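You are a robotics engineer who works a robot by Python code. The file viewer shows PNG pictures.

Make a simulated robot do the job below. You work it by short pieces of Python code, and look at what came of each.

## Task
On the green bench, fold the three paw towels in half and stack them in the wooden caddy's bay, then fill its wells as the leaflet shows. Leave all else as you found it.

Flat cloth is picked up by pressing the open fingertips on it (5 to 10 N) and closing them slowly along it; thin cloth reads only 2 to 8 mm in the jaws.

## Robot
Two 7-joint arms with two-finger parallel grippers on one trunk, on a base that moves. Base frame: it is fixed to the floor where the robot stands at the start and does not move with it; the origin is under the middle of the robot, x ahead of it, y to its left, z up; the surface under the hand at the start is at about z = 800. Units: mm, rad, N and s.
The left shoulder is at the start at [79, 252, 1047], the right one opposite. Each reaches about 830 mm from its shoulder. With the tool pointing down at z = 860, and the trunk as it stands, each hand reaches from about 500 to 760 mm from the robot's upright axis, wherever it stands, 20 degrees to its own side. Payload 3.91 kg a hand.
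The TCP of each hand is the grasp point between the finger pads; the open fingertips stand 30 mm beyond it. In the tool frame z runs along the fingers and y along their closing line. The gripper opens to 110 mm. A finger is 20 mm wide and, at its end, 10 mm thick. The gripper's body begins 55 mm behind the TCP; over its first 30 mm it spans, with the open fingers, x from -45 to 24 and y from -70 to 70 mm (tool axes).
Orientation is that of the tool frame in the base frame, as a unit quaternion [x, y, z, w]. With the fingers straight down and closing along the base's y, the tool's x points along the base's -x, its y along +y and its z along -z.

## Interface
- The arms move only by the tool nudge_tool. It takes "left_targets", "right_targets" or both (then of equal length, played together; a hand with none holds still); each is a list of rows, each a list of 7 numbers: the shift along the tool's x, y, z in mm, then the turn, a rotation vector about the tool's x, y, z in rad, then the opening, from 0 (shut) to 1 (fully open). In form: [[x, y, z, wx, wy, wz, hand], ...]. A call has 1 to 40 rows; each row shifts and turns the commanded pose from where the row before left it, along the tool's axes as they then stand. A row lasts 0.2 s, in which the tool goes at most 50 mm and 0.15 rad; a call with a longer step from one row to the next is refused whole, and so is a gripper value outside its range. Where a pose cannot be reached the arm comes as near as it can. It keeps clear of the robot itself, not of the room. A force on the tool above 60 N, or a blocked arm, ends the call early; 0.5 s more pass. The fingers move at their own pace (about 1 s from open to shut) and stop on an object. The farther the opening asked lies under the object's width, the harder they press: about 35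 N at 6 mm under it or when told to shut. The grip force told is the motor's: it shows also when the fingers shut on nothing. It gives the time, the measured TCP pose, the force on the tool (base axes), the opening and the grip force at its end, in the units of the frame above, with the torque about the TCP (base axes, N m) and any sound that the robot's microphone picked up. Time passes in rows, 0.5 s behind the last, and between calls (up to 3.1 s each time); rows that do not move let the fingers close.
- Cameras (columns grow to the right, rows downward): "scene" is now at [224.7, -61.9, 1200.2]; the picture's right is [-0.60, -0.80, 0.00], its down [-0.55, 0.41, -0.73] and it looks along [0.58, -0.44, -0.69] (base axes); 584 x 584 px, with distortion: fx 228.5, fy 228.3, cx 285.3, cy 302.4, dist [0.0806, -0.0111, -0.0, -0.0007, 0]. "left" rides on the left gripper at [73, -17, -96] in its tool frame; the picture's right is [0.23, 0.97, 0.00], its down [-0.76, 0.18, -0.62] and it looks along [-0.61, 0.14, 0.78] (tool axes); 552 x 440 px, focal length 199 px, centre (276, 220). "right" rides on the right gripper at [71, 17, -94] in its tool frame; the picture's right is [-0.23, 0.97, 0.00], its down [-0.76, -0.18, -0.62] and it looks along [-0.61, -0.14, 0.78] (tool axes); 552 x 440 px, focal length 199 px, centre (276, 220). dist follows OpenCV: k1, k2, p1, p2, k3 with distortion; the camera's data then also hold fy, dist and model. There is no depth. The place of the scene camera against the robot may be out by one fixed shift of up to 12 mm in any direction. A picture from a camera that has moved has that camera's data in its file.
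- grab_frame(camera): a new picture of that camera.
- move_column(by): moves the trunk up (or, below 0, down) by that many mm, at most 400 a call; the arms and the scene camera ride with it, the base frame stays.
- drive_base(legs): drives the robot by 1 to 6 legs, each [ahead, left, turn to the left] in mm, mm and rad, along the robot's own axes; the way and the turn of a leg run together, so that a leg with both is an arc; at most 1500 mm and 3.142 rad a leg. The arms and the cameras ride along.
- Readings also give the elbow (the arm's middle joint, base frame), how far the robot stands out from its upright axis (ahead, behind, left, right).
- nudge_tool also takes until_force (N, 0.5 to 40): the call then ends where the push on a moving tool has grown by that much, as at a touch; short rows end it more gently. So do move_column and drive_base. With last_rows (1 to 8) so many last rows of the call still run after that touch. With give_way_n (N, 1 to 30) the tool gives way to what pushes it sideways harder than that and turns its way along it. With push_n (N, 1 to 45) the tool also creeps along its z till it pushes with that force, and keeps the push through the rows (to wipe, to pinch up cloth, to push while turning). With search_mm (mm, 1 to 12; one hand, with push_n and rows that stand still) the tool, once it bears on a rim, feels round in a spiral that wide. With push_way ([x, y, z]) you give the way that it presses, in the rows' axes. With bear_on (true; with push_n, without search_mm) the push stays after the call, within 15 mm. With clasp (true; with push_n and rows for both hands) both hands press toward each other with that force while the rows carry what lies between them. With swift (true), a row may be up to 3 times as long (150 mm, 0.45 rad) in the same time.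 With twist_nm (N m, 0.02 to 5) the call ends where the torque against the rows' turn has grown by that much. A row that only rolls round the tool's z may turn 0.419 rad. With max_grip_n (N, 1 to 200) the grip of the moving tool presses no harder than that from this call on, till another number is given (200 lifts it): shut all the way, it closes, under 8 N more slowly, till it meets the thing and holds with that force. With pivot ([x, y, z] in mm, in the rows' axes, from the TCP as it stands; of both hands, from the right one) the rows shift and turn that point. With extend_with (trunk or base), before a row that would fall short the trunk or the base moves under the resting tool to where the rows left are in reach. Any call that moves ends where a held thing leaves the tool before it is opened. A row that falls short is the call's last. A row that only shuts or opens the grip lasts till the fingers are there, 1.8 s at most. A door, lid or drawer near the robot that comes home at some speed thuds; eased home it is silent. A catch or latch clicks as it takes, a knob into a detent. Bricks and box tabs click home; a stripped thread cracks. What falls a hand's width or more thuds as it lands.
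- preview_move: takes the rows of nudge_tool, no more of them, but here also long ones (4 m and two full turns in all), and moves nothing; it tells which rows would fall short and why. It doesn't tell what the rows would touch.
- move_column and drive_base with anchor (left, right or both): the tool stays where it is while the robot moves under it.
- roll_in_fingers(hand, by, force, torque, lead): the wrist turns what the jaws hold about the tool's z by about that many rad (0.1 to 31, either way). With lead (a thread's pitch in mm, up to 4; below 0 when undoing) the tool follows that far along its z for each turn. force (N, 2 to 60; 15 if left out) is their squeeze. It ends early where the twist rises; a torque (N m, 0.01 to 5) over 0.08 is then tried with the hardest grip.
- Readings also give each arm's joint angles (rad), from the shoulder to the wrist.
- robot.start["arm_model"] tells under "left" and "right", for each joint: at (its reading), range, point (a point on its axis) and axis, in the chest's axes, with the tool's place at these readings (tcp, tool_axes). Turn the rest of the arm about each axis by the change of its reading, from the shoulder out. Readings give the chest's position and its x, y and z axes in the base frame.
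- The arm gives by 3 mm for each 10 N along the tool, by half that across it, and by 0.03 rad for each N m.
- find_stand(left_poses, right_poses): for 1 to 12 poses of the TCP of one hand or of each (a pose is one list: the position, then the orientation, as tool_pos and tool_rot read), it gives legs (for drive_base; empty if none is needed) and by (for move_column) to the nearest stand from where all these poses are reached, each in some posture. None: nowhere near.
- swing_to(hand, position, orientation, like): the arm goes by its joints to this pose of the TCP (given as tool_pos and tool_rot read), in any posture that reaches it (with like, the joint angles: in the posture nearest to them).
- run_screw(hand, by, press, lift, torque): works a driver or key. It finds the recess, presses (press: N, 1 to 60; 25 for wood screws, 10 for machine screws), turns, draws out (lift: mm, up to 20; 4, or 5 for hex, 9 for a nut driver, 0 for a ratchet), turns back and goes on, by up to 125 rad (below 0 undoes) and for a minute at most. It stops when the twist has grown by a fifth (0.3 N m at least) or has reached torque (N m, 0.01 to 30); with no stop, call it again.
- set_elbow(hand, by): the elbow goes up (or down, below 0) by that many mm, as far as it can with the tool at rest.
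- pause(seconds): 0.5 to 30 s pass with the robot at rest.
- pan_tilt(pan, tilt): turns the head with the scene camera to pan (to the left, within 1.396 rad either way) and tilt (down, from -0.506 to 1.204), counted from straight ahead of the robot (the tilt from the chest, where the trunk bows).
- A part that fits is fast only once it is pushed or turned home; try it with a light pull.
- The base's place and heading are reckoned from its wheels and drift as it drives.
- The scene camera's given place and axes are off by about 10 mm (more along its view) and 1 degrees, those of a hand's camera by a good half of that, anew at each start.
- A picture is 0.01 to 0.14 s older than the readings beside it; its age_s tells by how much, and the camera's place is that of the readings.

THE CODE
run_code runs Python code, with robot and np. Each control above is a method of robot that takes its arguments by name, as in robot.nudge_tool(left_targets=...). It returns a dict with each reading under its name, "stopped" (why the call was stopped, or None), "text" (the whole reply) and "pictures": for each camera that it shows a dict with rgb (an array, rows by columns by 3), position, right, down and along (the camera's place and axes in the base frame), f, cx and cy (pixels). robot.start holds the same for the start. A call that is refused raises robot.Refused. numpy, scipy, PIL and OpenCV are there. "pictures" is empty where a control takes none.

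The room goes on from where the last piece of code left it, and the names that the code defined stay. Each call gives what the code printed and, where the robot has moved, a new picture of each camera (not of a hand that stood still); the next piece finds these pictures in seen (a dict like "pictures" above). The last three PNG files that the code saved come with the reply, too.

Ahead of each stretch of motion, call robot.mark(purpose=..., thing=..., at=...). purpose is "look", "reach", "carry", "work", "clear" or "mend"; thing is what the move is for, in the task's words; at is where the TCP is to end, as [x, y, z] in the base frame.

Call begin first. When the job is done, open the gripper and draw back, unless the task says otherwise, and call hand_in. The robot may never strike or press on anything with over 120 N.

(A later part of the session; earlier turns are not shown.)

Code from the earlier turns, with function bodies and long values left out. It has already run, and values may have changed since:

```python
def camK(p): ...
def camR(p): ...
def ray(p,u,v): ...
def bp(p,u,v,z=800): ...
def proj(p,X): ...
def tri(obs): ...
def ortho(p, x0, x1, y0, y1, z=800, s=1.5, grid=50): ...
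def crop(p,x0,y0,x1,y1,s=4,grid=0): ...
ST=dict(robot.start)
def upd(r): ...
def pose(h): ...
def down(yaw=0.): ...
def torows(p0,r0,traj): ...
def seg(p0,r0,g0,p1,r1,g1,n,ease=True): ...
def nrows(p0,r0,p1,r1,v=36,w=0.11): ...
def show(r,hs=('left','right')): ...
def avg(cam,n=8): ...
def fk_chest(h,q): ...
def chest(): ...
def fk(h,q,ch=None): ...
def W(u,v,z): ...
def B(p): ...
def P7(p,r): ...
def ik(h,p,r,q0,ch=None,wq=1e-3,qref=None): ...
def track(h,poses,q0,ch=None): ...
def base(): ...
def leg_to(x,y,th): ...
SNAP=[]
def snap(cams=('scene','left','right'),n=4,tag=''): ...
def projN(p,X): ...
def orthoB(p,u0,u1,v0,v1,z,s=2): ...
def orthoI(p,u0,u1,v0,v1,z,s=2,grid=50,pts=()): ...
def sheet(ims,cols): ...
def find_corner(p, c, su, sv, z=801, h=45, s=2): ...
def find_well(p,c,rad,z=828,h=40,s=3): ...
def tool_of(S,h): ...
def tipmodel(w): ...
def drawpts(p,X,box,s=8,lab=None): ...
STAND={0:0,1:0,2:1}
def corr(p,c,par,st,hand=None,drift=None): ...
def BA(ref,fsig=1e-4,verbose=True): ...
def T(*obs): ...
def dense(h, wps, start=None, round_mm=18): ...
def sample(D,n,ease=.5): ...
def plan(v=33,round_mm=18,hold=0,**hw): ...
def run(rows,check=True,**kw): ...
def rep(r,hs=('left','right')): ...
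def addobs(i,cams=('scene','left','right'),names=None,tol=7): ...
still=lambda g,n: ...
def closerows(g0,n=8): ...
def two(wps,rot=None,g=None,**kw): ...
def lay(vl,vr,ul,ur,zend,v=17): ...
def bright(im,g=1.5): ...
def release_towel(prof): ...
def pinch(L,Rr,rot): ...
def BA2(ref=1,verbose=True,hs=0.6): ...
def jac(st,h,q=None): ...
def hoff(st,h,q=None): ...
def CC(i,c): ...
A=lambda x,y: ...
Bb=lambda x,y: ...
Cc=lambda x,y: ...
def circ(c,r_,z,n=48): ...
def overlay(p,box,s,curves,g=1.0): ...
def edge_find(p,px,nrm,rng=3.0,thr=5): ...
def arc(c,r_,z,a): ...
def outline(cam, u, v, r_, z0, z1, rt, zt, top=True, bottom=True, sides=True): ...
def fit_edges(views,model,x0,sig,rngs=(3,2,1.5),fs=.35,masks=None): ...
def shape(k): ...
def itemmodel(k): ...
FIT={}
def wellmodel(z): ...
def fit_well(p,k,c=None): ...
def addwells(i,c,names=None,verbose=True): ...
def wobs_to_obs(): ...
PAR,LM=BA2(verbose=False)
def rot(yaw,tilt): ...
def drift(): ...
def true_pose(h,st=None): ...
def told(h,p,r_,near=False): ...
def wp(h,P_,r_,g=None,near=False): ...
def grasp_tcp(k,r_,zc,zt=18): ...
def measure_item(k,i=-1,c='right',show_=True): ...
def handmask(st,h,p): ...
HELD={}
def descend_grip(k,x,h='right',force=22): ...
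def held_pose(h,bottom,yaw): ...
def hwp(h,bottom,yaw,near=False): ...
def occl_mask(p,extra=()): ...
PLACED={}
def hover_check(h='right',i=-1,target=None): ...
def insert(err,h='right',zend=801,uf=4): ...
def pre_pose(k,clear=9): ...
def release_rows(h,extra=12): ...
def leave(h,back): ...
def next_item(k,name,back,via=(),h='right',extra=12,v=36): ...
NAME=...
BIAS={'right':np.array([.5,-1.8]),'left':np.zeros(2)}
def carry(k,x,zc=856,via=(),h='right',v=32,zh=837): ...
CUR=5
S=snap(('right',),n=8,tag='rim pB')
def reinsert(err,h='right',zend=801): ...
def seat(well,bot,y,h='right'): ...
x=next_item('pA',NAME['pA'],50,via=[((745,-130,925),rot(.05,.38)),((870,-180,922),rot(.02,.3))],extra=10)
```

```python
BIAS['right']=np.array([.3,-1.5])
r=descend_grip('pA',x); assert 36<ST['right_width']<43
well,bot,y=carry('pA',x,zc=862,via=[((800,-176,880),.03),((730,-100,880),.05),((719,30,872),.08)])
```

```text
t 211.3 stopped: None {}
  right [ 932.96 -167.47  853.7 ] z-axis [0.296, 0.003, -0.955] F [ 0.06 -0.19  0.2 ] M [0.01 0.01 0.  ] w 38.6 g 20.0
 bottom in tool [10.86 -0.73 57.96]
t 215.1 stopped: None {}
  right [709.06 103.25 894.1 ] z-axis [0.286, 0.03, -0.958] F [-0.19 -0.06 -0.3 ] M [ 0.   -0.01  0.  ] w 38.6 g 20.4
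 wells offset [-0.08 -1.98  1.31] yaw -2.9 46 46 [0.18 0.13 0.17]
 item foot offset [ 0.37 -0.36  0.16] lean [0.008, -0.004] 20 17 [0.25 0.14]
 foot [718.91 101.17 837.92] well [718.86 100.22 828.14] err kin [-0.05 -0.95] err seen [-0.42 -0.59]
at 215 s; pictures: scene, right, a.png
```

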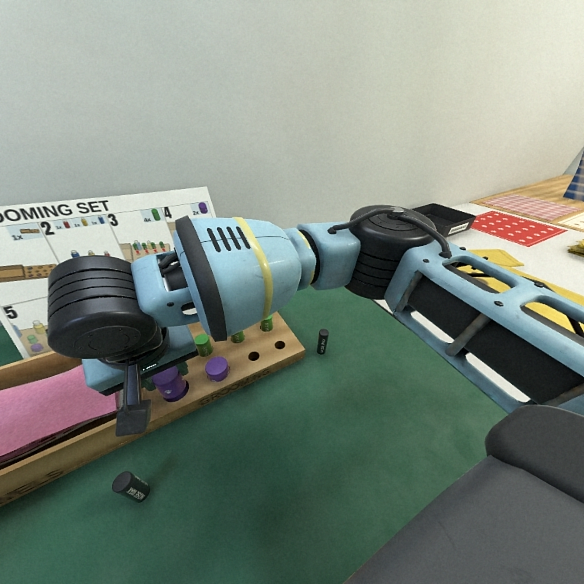

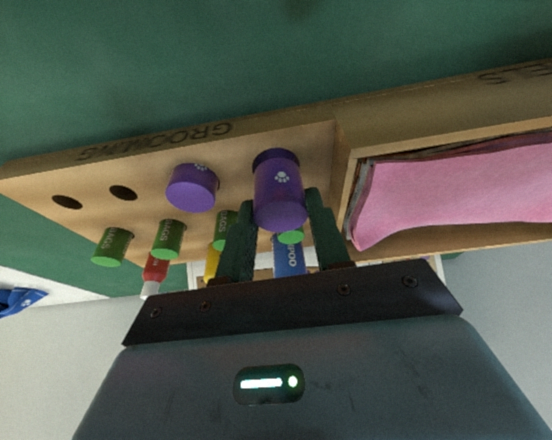

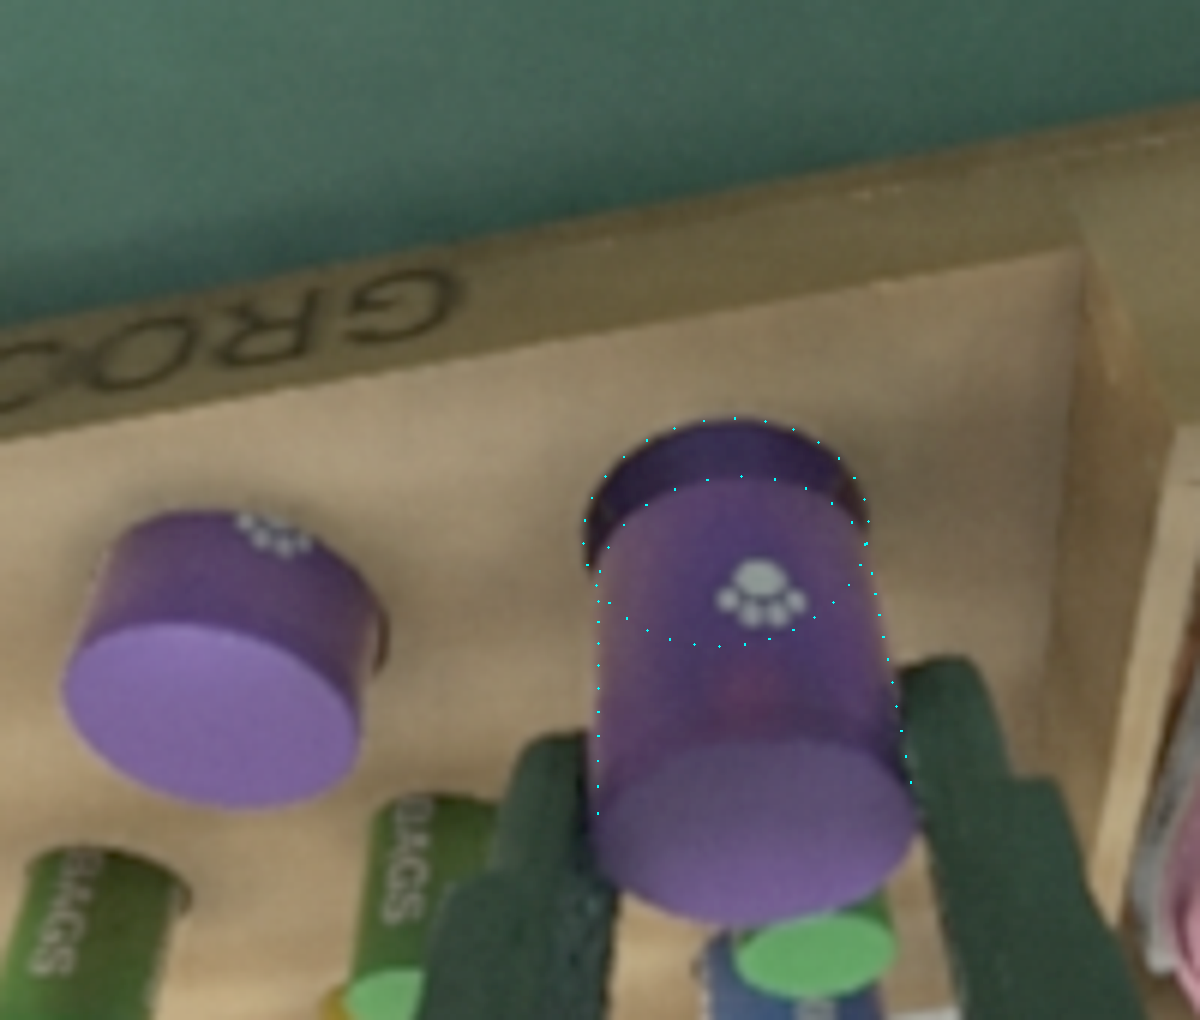

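```python
seat(well,bot,y)
x=next_item('kB',NAME['kB'],62,via=[((645,140,922),rot(.3,.18))],extra=9,v=30); print(ST['right_joint angles'])
```

```text
t 217.9 stopped: stopped in row 11 (right hand): the force on the tool changed by as much as was asked; the commanded pose now lies on the row's line, as far along as the tool got {}
  right [709.92 102.16 861.1 ] z-axis [0.286, 0.03, -0.958] F [-0.13  0.07  0.5 ] M [-0.01 -0.03  0.  ] w 38.6 g 19.8
 foot now [720.01  99.98 804.78]
t 218.5 stopped: None {}
  right [709.7  102.19 860.9 ] z-axis [0.295, 0.026, -0.955] F [-0.32 -0.31  0.1 ] M [ 0.04 -0.03  0.01] w 48.4 g 0.0
t 220.5 stopped: None {}
  right [598.26 167.37 900.2 ] z-axis [0.085, 0.047, -0.995] F [-0.29 -0.09 -0.2 ] M [ 0.   -0.04  0.  ] w 37.4 g 0.1
kB fit [604.14 165.39   9.45 862.02 797.31   1.  ] delta [ 0.8 -1.9] 55 51 [0.41 0.13]
[2.201, -0.054, -1.501, 1.742, 1.543, -1.602, 1.333]
at 220 s; pictures: scene, right, a.png
```

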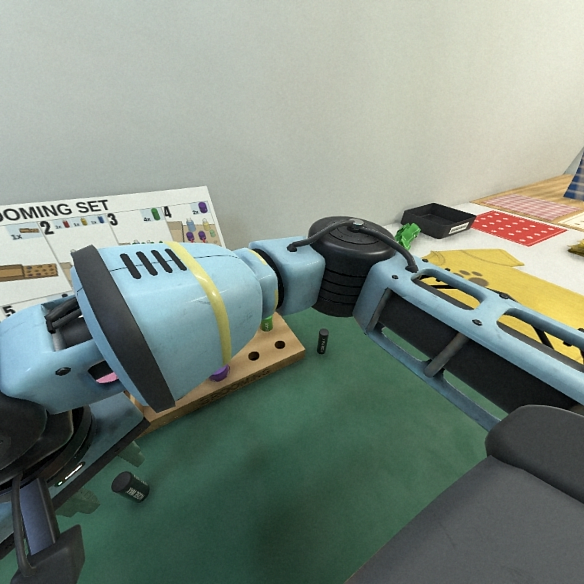

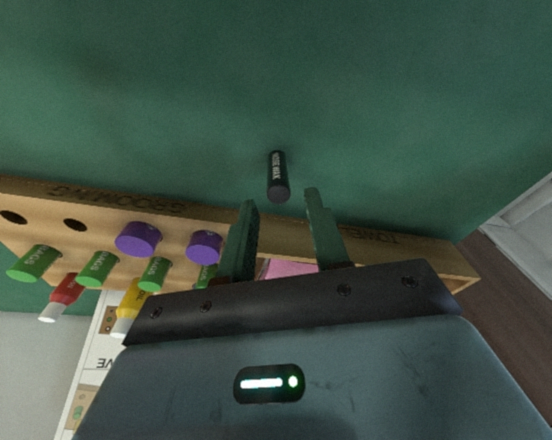

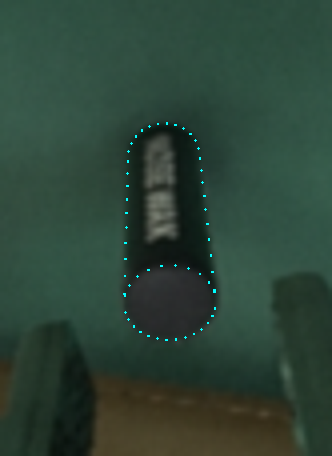

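```python
r=descend_grip('kB',x); assert 15<ST['right_width']<23
well,bot,y=carry('kB',x,zc=842,via=[((665,20,862),.22)])
```

```text
t 222.2 stopped: None {}
  right [598.15 166.71 864.2 ] z-axis [0.085, 0.045, -0.995] F [-0.48 -0.15  0.  ] M [ 0.02 -0.06  0.  ] w 19.1 g 20.0
 bottom in tool [ 4.62 -0.52 68.37]
t 224.7 stopped: None {}
  right [716.37 -44.59 903.4 ] z-axis [0.095, 0.003, -0.995] F [-0.22  0.04  0.1 ] M [-0.01 -0.03  0.  ] w 19.1 g 20.3
 wells offset [-0.94 -1.4   0.89] yaw -2.0 48 48 [0.27 0.13 0.41]
 item foot offset [-0.15 -0.34  0.13] lean [0.001, 0.008] 16 16 [0.27 0.13]
 foot [721.2  -48.14 837.23] well [719.92 -47.51 827.73] err kin [-1.28  0.63] err seen [-1.13  0.97]
at 225 s; pictures: scene, right, a.png
```

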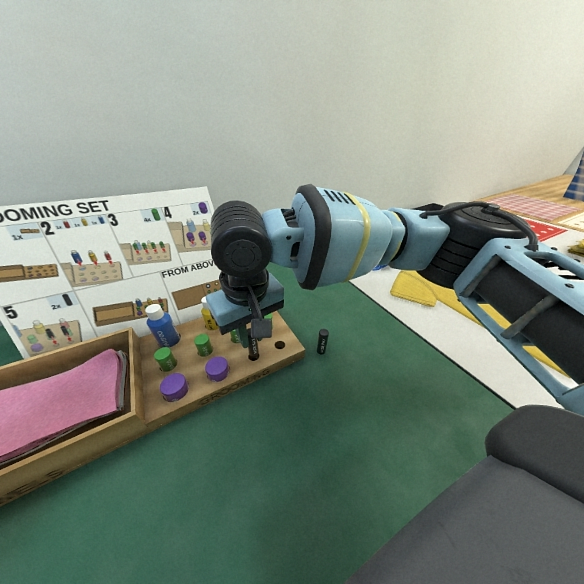

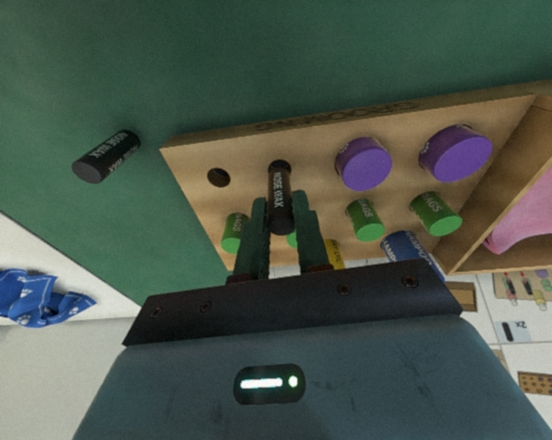

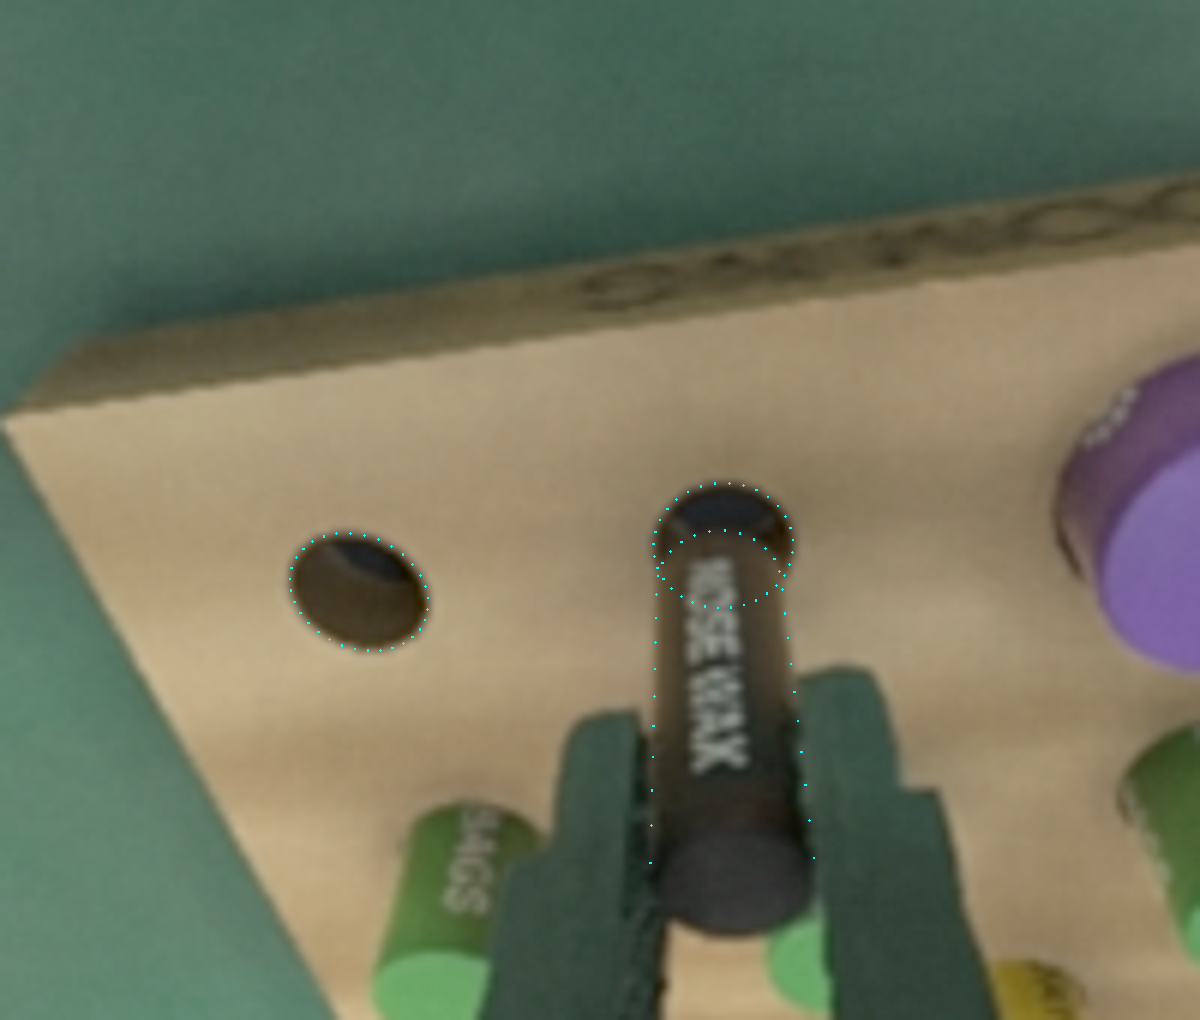

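```python
b=insert([-.6,1.0]); assert b[2]<809
x=next_item('kA',NAME['kA'],42,extra=11,v=30)
```

```text
t 227.3 stopped: stopped in row 11 (right hand): the force on the tool changed by as much as was asked; the commanded pose now lies on the row's line, as far along as the tool got {}
  right [716.05 -43.22 872.1 ] z-axis [0.095, 0.003, -0.995] F [-0.1  -0.03  0.4 ] M [-0.   -0.03  0.  ] w 19.1 g 20.2
 foot now [721.13 -46.88 805.81]
t 227.9 stopped: None {}
  right [715.93 -43.16 872.  ] z-axis [0.095, 0.003, -0.995] F [-0.32  0.01  0.1 ] M [-0.01 -0.04  0.01] w 30.8 g 0.0
t 229.8 stopped: None {}
  right [ 678.65 -187.94  899.9 ] z-axis [0.144, 0.008, -0.99] F [-0.1  -0.03  0.4 ] M [0. 0. 0.] w 37.1 g 0.0
kA fit [ 683.56 -191.16    9.48  862.24  797.66    1.  ] delta [-0.49 -0.48] 54 41 [0.45 0.11]
at 230 s; pictures: scene, right, a.png
```

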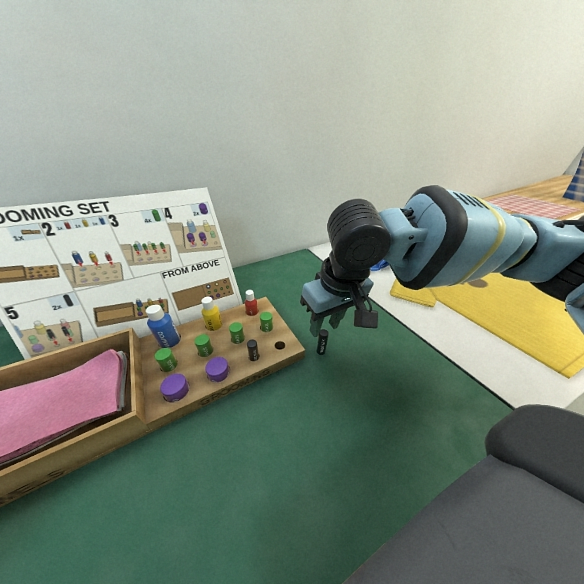

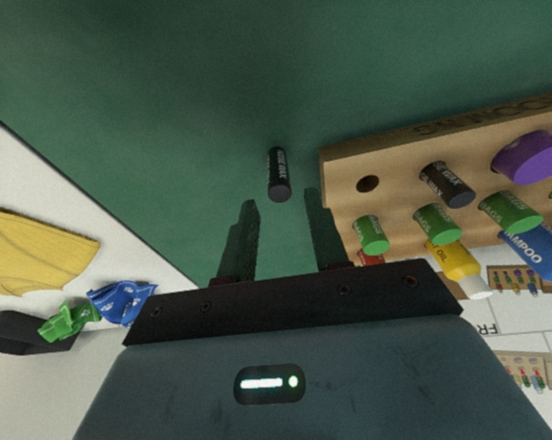

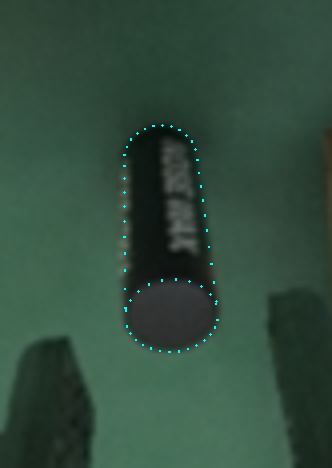

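```python
BIAS['right']=np.array([-.2,-1.0])
r=descend_grip('kA',x); assert 15<ST['right_width']<23
well,bot,y=carry('kA',x,zc=850,v=26)
```

```text
t 231.7 stopped: None {}
  right [ 678.45 -186.95  863.6 ] z-axis [0.15, -0.003, -0.989] F [-0.1  -0.03  0.  ] M [-0.01 -0.03  0.  ] w 19.1 g 20.0
 bottom in tool [ 7.71  0.07 67.59]
t 233.5 stopped: None {}
  right [ 717.19 -104.42  901.8 ] z-axis [0.148, 0.007, -0.989] F [-0.13  0.07 -0.1 ] M [-0.02 -0.01  0.  ] w 19.1 g 20.1
 wells offset [ 0.13 -1.4  -0.53] yaw 0.0 16 16 [0.8  0.18 1.37]
 item foot offset [-0.24  0.26 -0.16] lean [0.003, -0.002] 16 12 [0.26 0.15]
 foot [ 722.22 -107.63  836.08] well [ 721.73 -107.65  826.3 ] err kin [-0.49 -0.02] err seen [-0.24 -0.28]
at 234 s; pictures: scene, right, a.png
```

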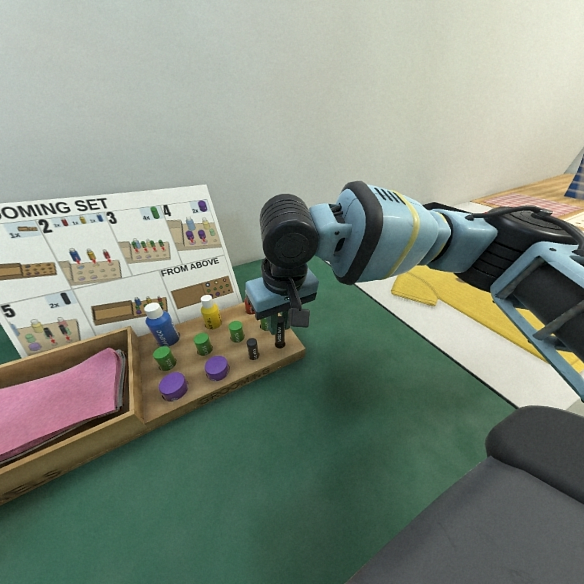

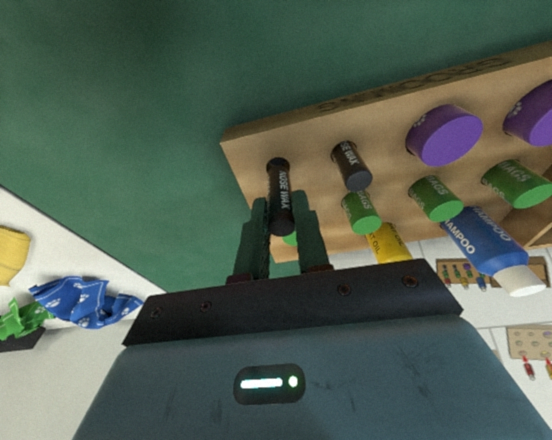

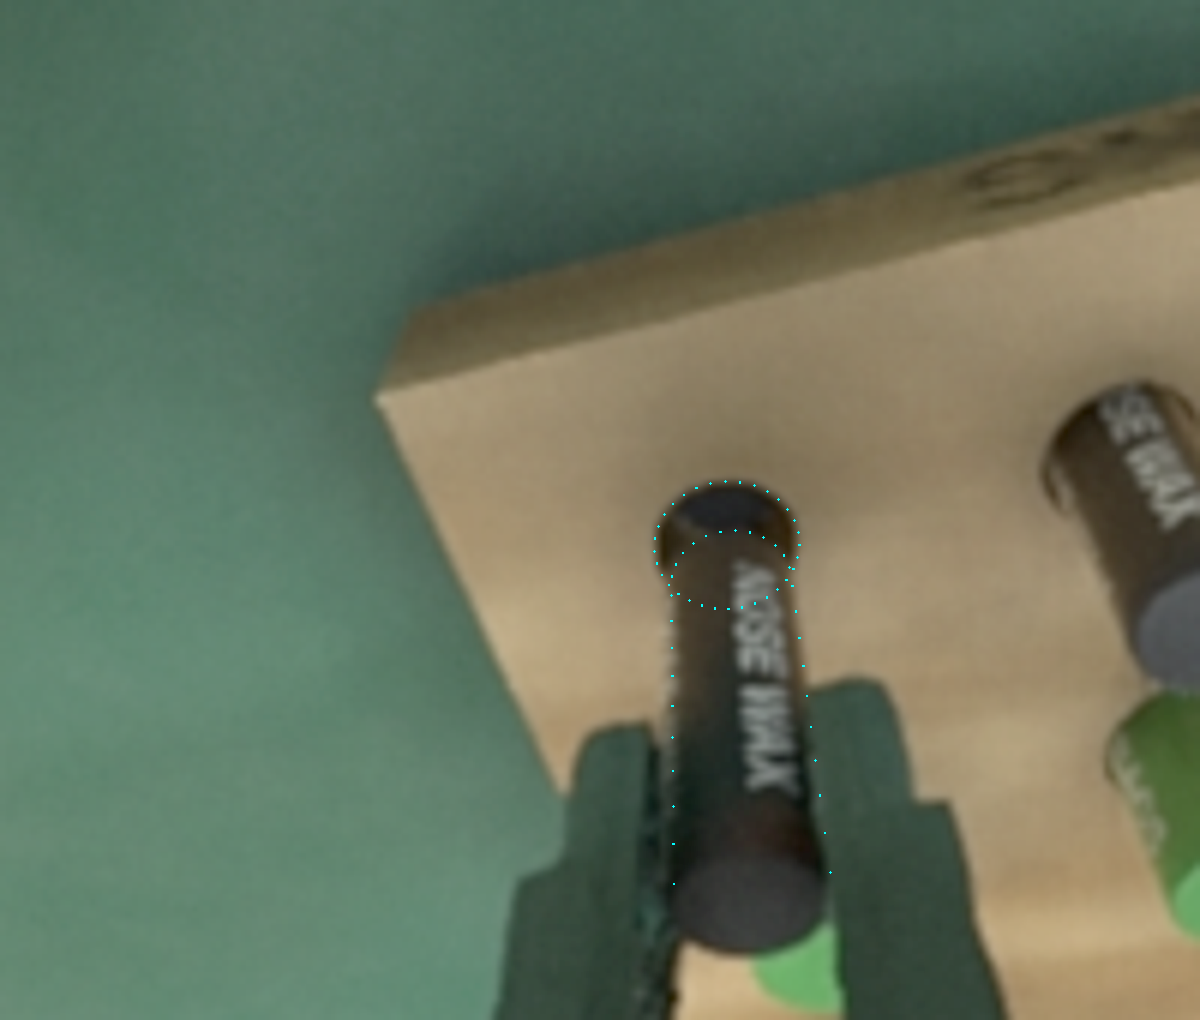

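```python
b=insert([-.6,0]); assert b[2]<809
PLACED['k2']='kA'
robot.mark(purpose='clear',thing='black nose wax stick',at=list(W(620,-280,1010)))
run({'right_targets':release_rows('right',11)},check=False)
p1,r1=leave('right',48)
pL,rL=pose('left')
r=run(plan(v=34,round_mm=16,right=[wp('right',p1,r1,None,True),wp('right',(620,-280,1010),rot(0,.1),1.)],left=[(pL,rL,1.)]),max_grip_n=200)
r=upd(robot.pan_tilt(pan=0.1,tilt=0.72))
S=snap(n=8,tag='final'); STAND[len(SNAP)-1]=CUR
ps=CC(-1,'scene'); cur=[]
for w_,k in PLACED.items():
    c=LM[w_]; r0,z1,rt=shape(k); cur.append(circ(c,rt or FIT[k][2],FIT[k][3]+7.8,24))
px=projN(ps,W(780,150,840))[0].astype(int)
overlay(ps,(px[0]-175,px[1]-70,px[0]+175,px[1]+70),4,cur).save('a.png')
bright(crop(ps,px[0]-175,px[1]-55,px[0]+20,px[1]+60,7),1.2).save('b.png')
```

```text
t 236.2 stopped: stopped in row 11 (right hand): the force on the tool changed by as much as was asked; the commanded pose now lies on the row's line, as far along as the tool got {}
  right [ 716.89 -103.78  871.3 ] z-axis [0.146, 0.009, -0.989] F [-0.06  0.19  0.2 ] M [-0.04 -0.01 -0.01] w 19.1 g 20.6
 foot now [ 722.   -107.01  805.47]
t 236.8 stopped: None {}
  right [ 716.86 -103.68  871.3 ] z-axis [0.148, 0.009, -0.989] F [-0.32  0.01  0.3 ] M [-0.01 -0.03 -0.01] w 30.8 g 0.1
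t 238.9 stopped: None {}
  right [ 617.69 -275.78 1009.3 ] z-axis [0.102, -0.007, -0.995] F [-0.04 -0.22 -0.1 ] M [ 0.02 -0.    0.  ] w 110.0 g 0.0
  left [623.94 433.24 999.3 ] z-axis [-0.003, -0.01, -1.0] F [ 0.5  -0.26 -0.3 ] M [ 0.03  0.06 -0.02] w 110.0 g 0.0
at 240 s; pictures: scene, right, left, a.png, b.png
```

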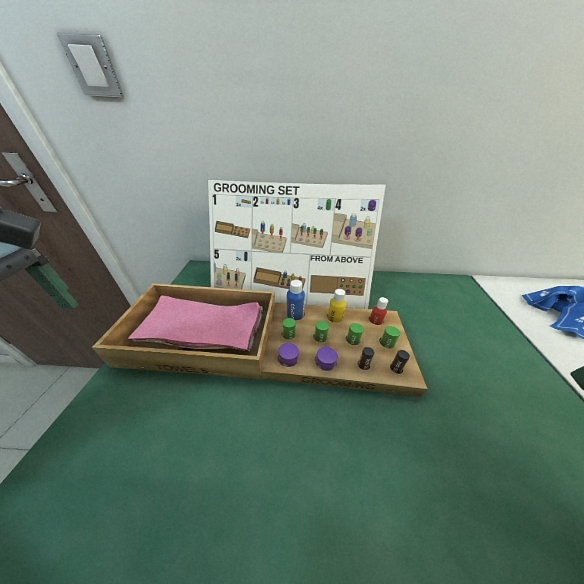

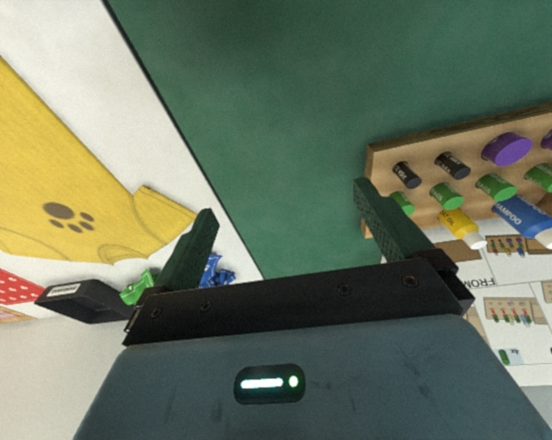

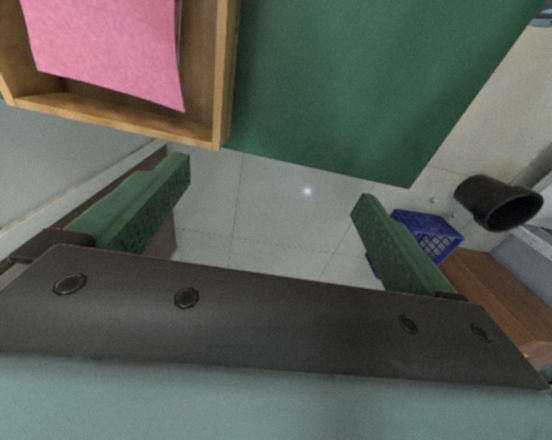

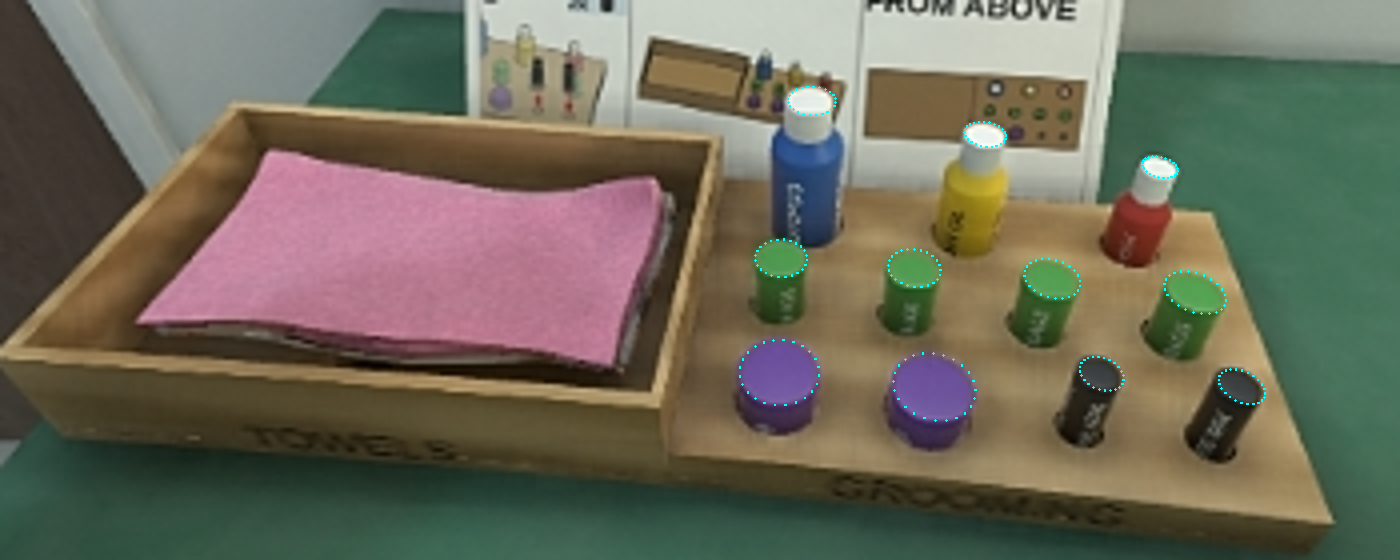

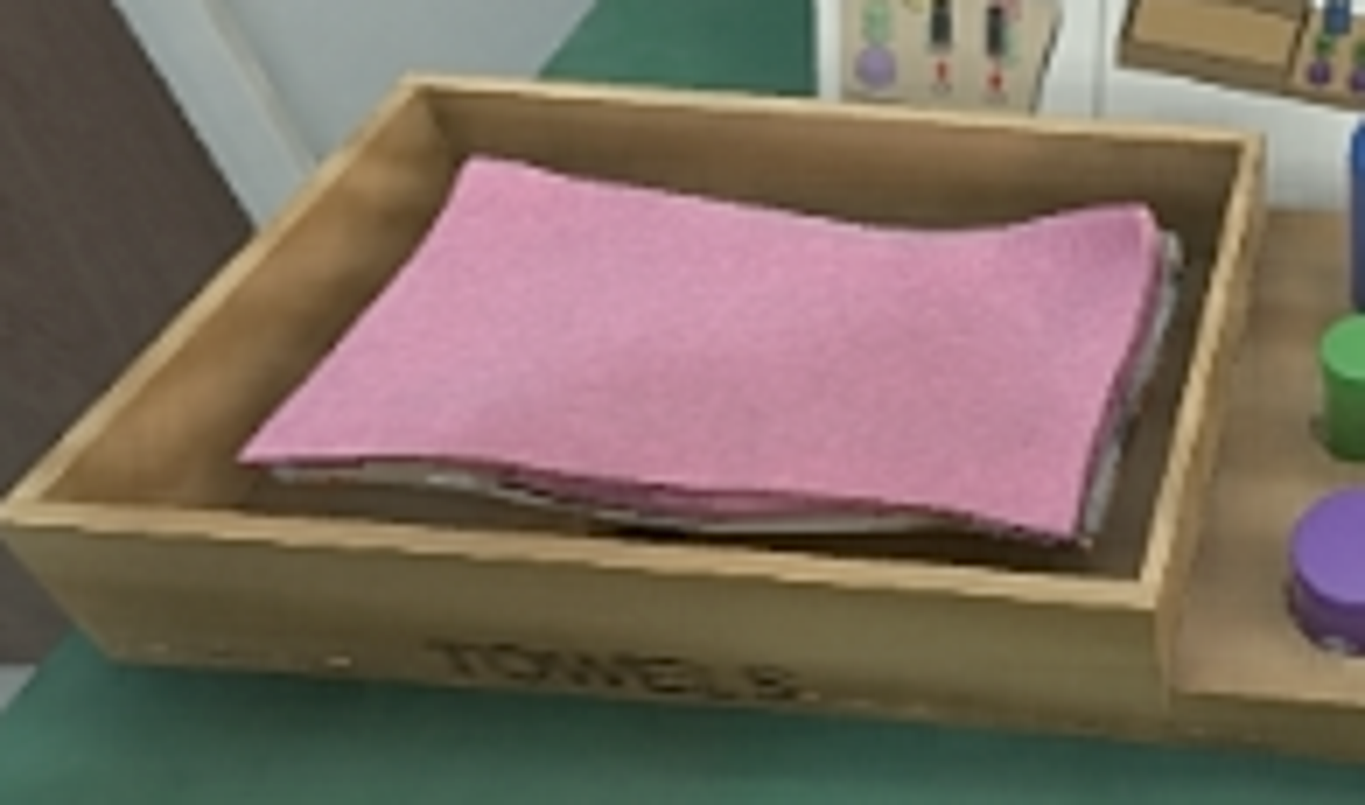

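Request:
hand_in()

```text
Handed in.
```

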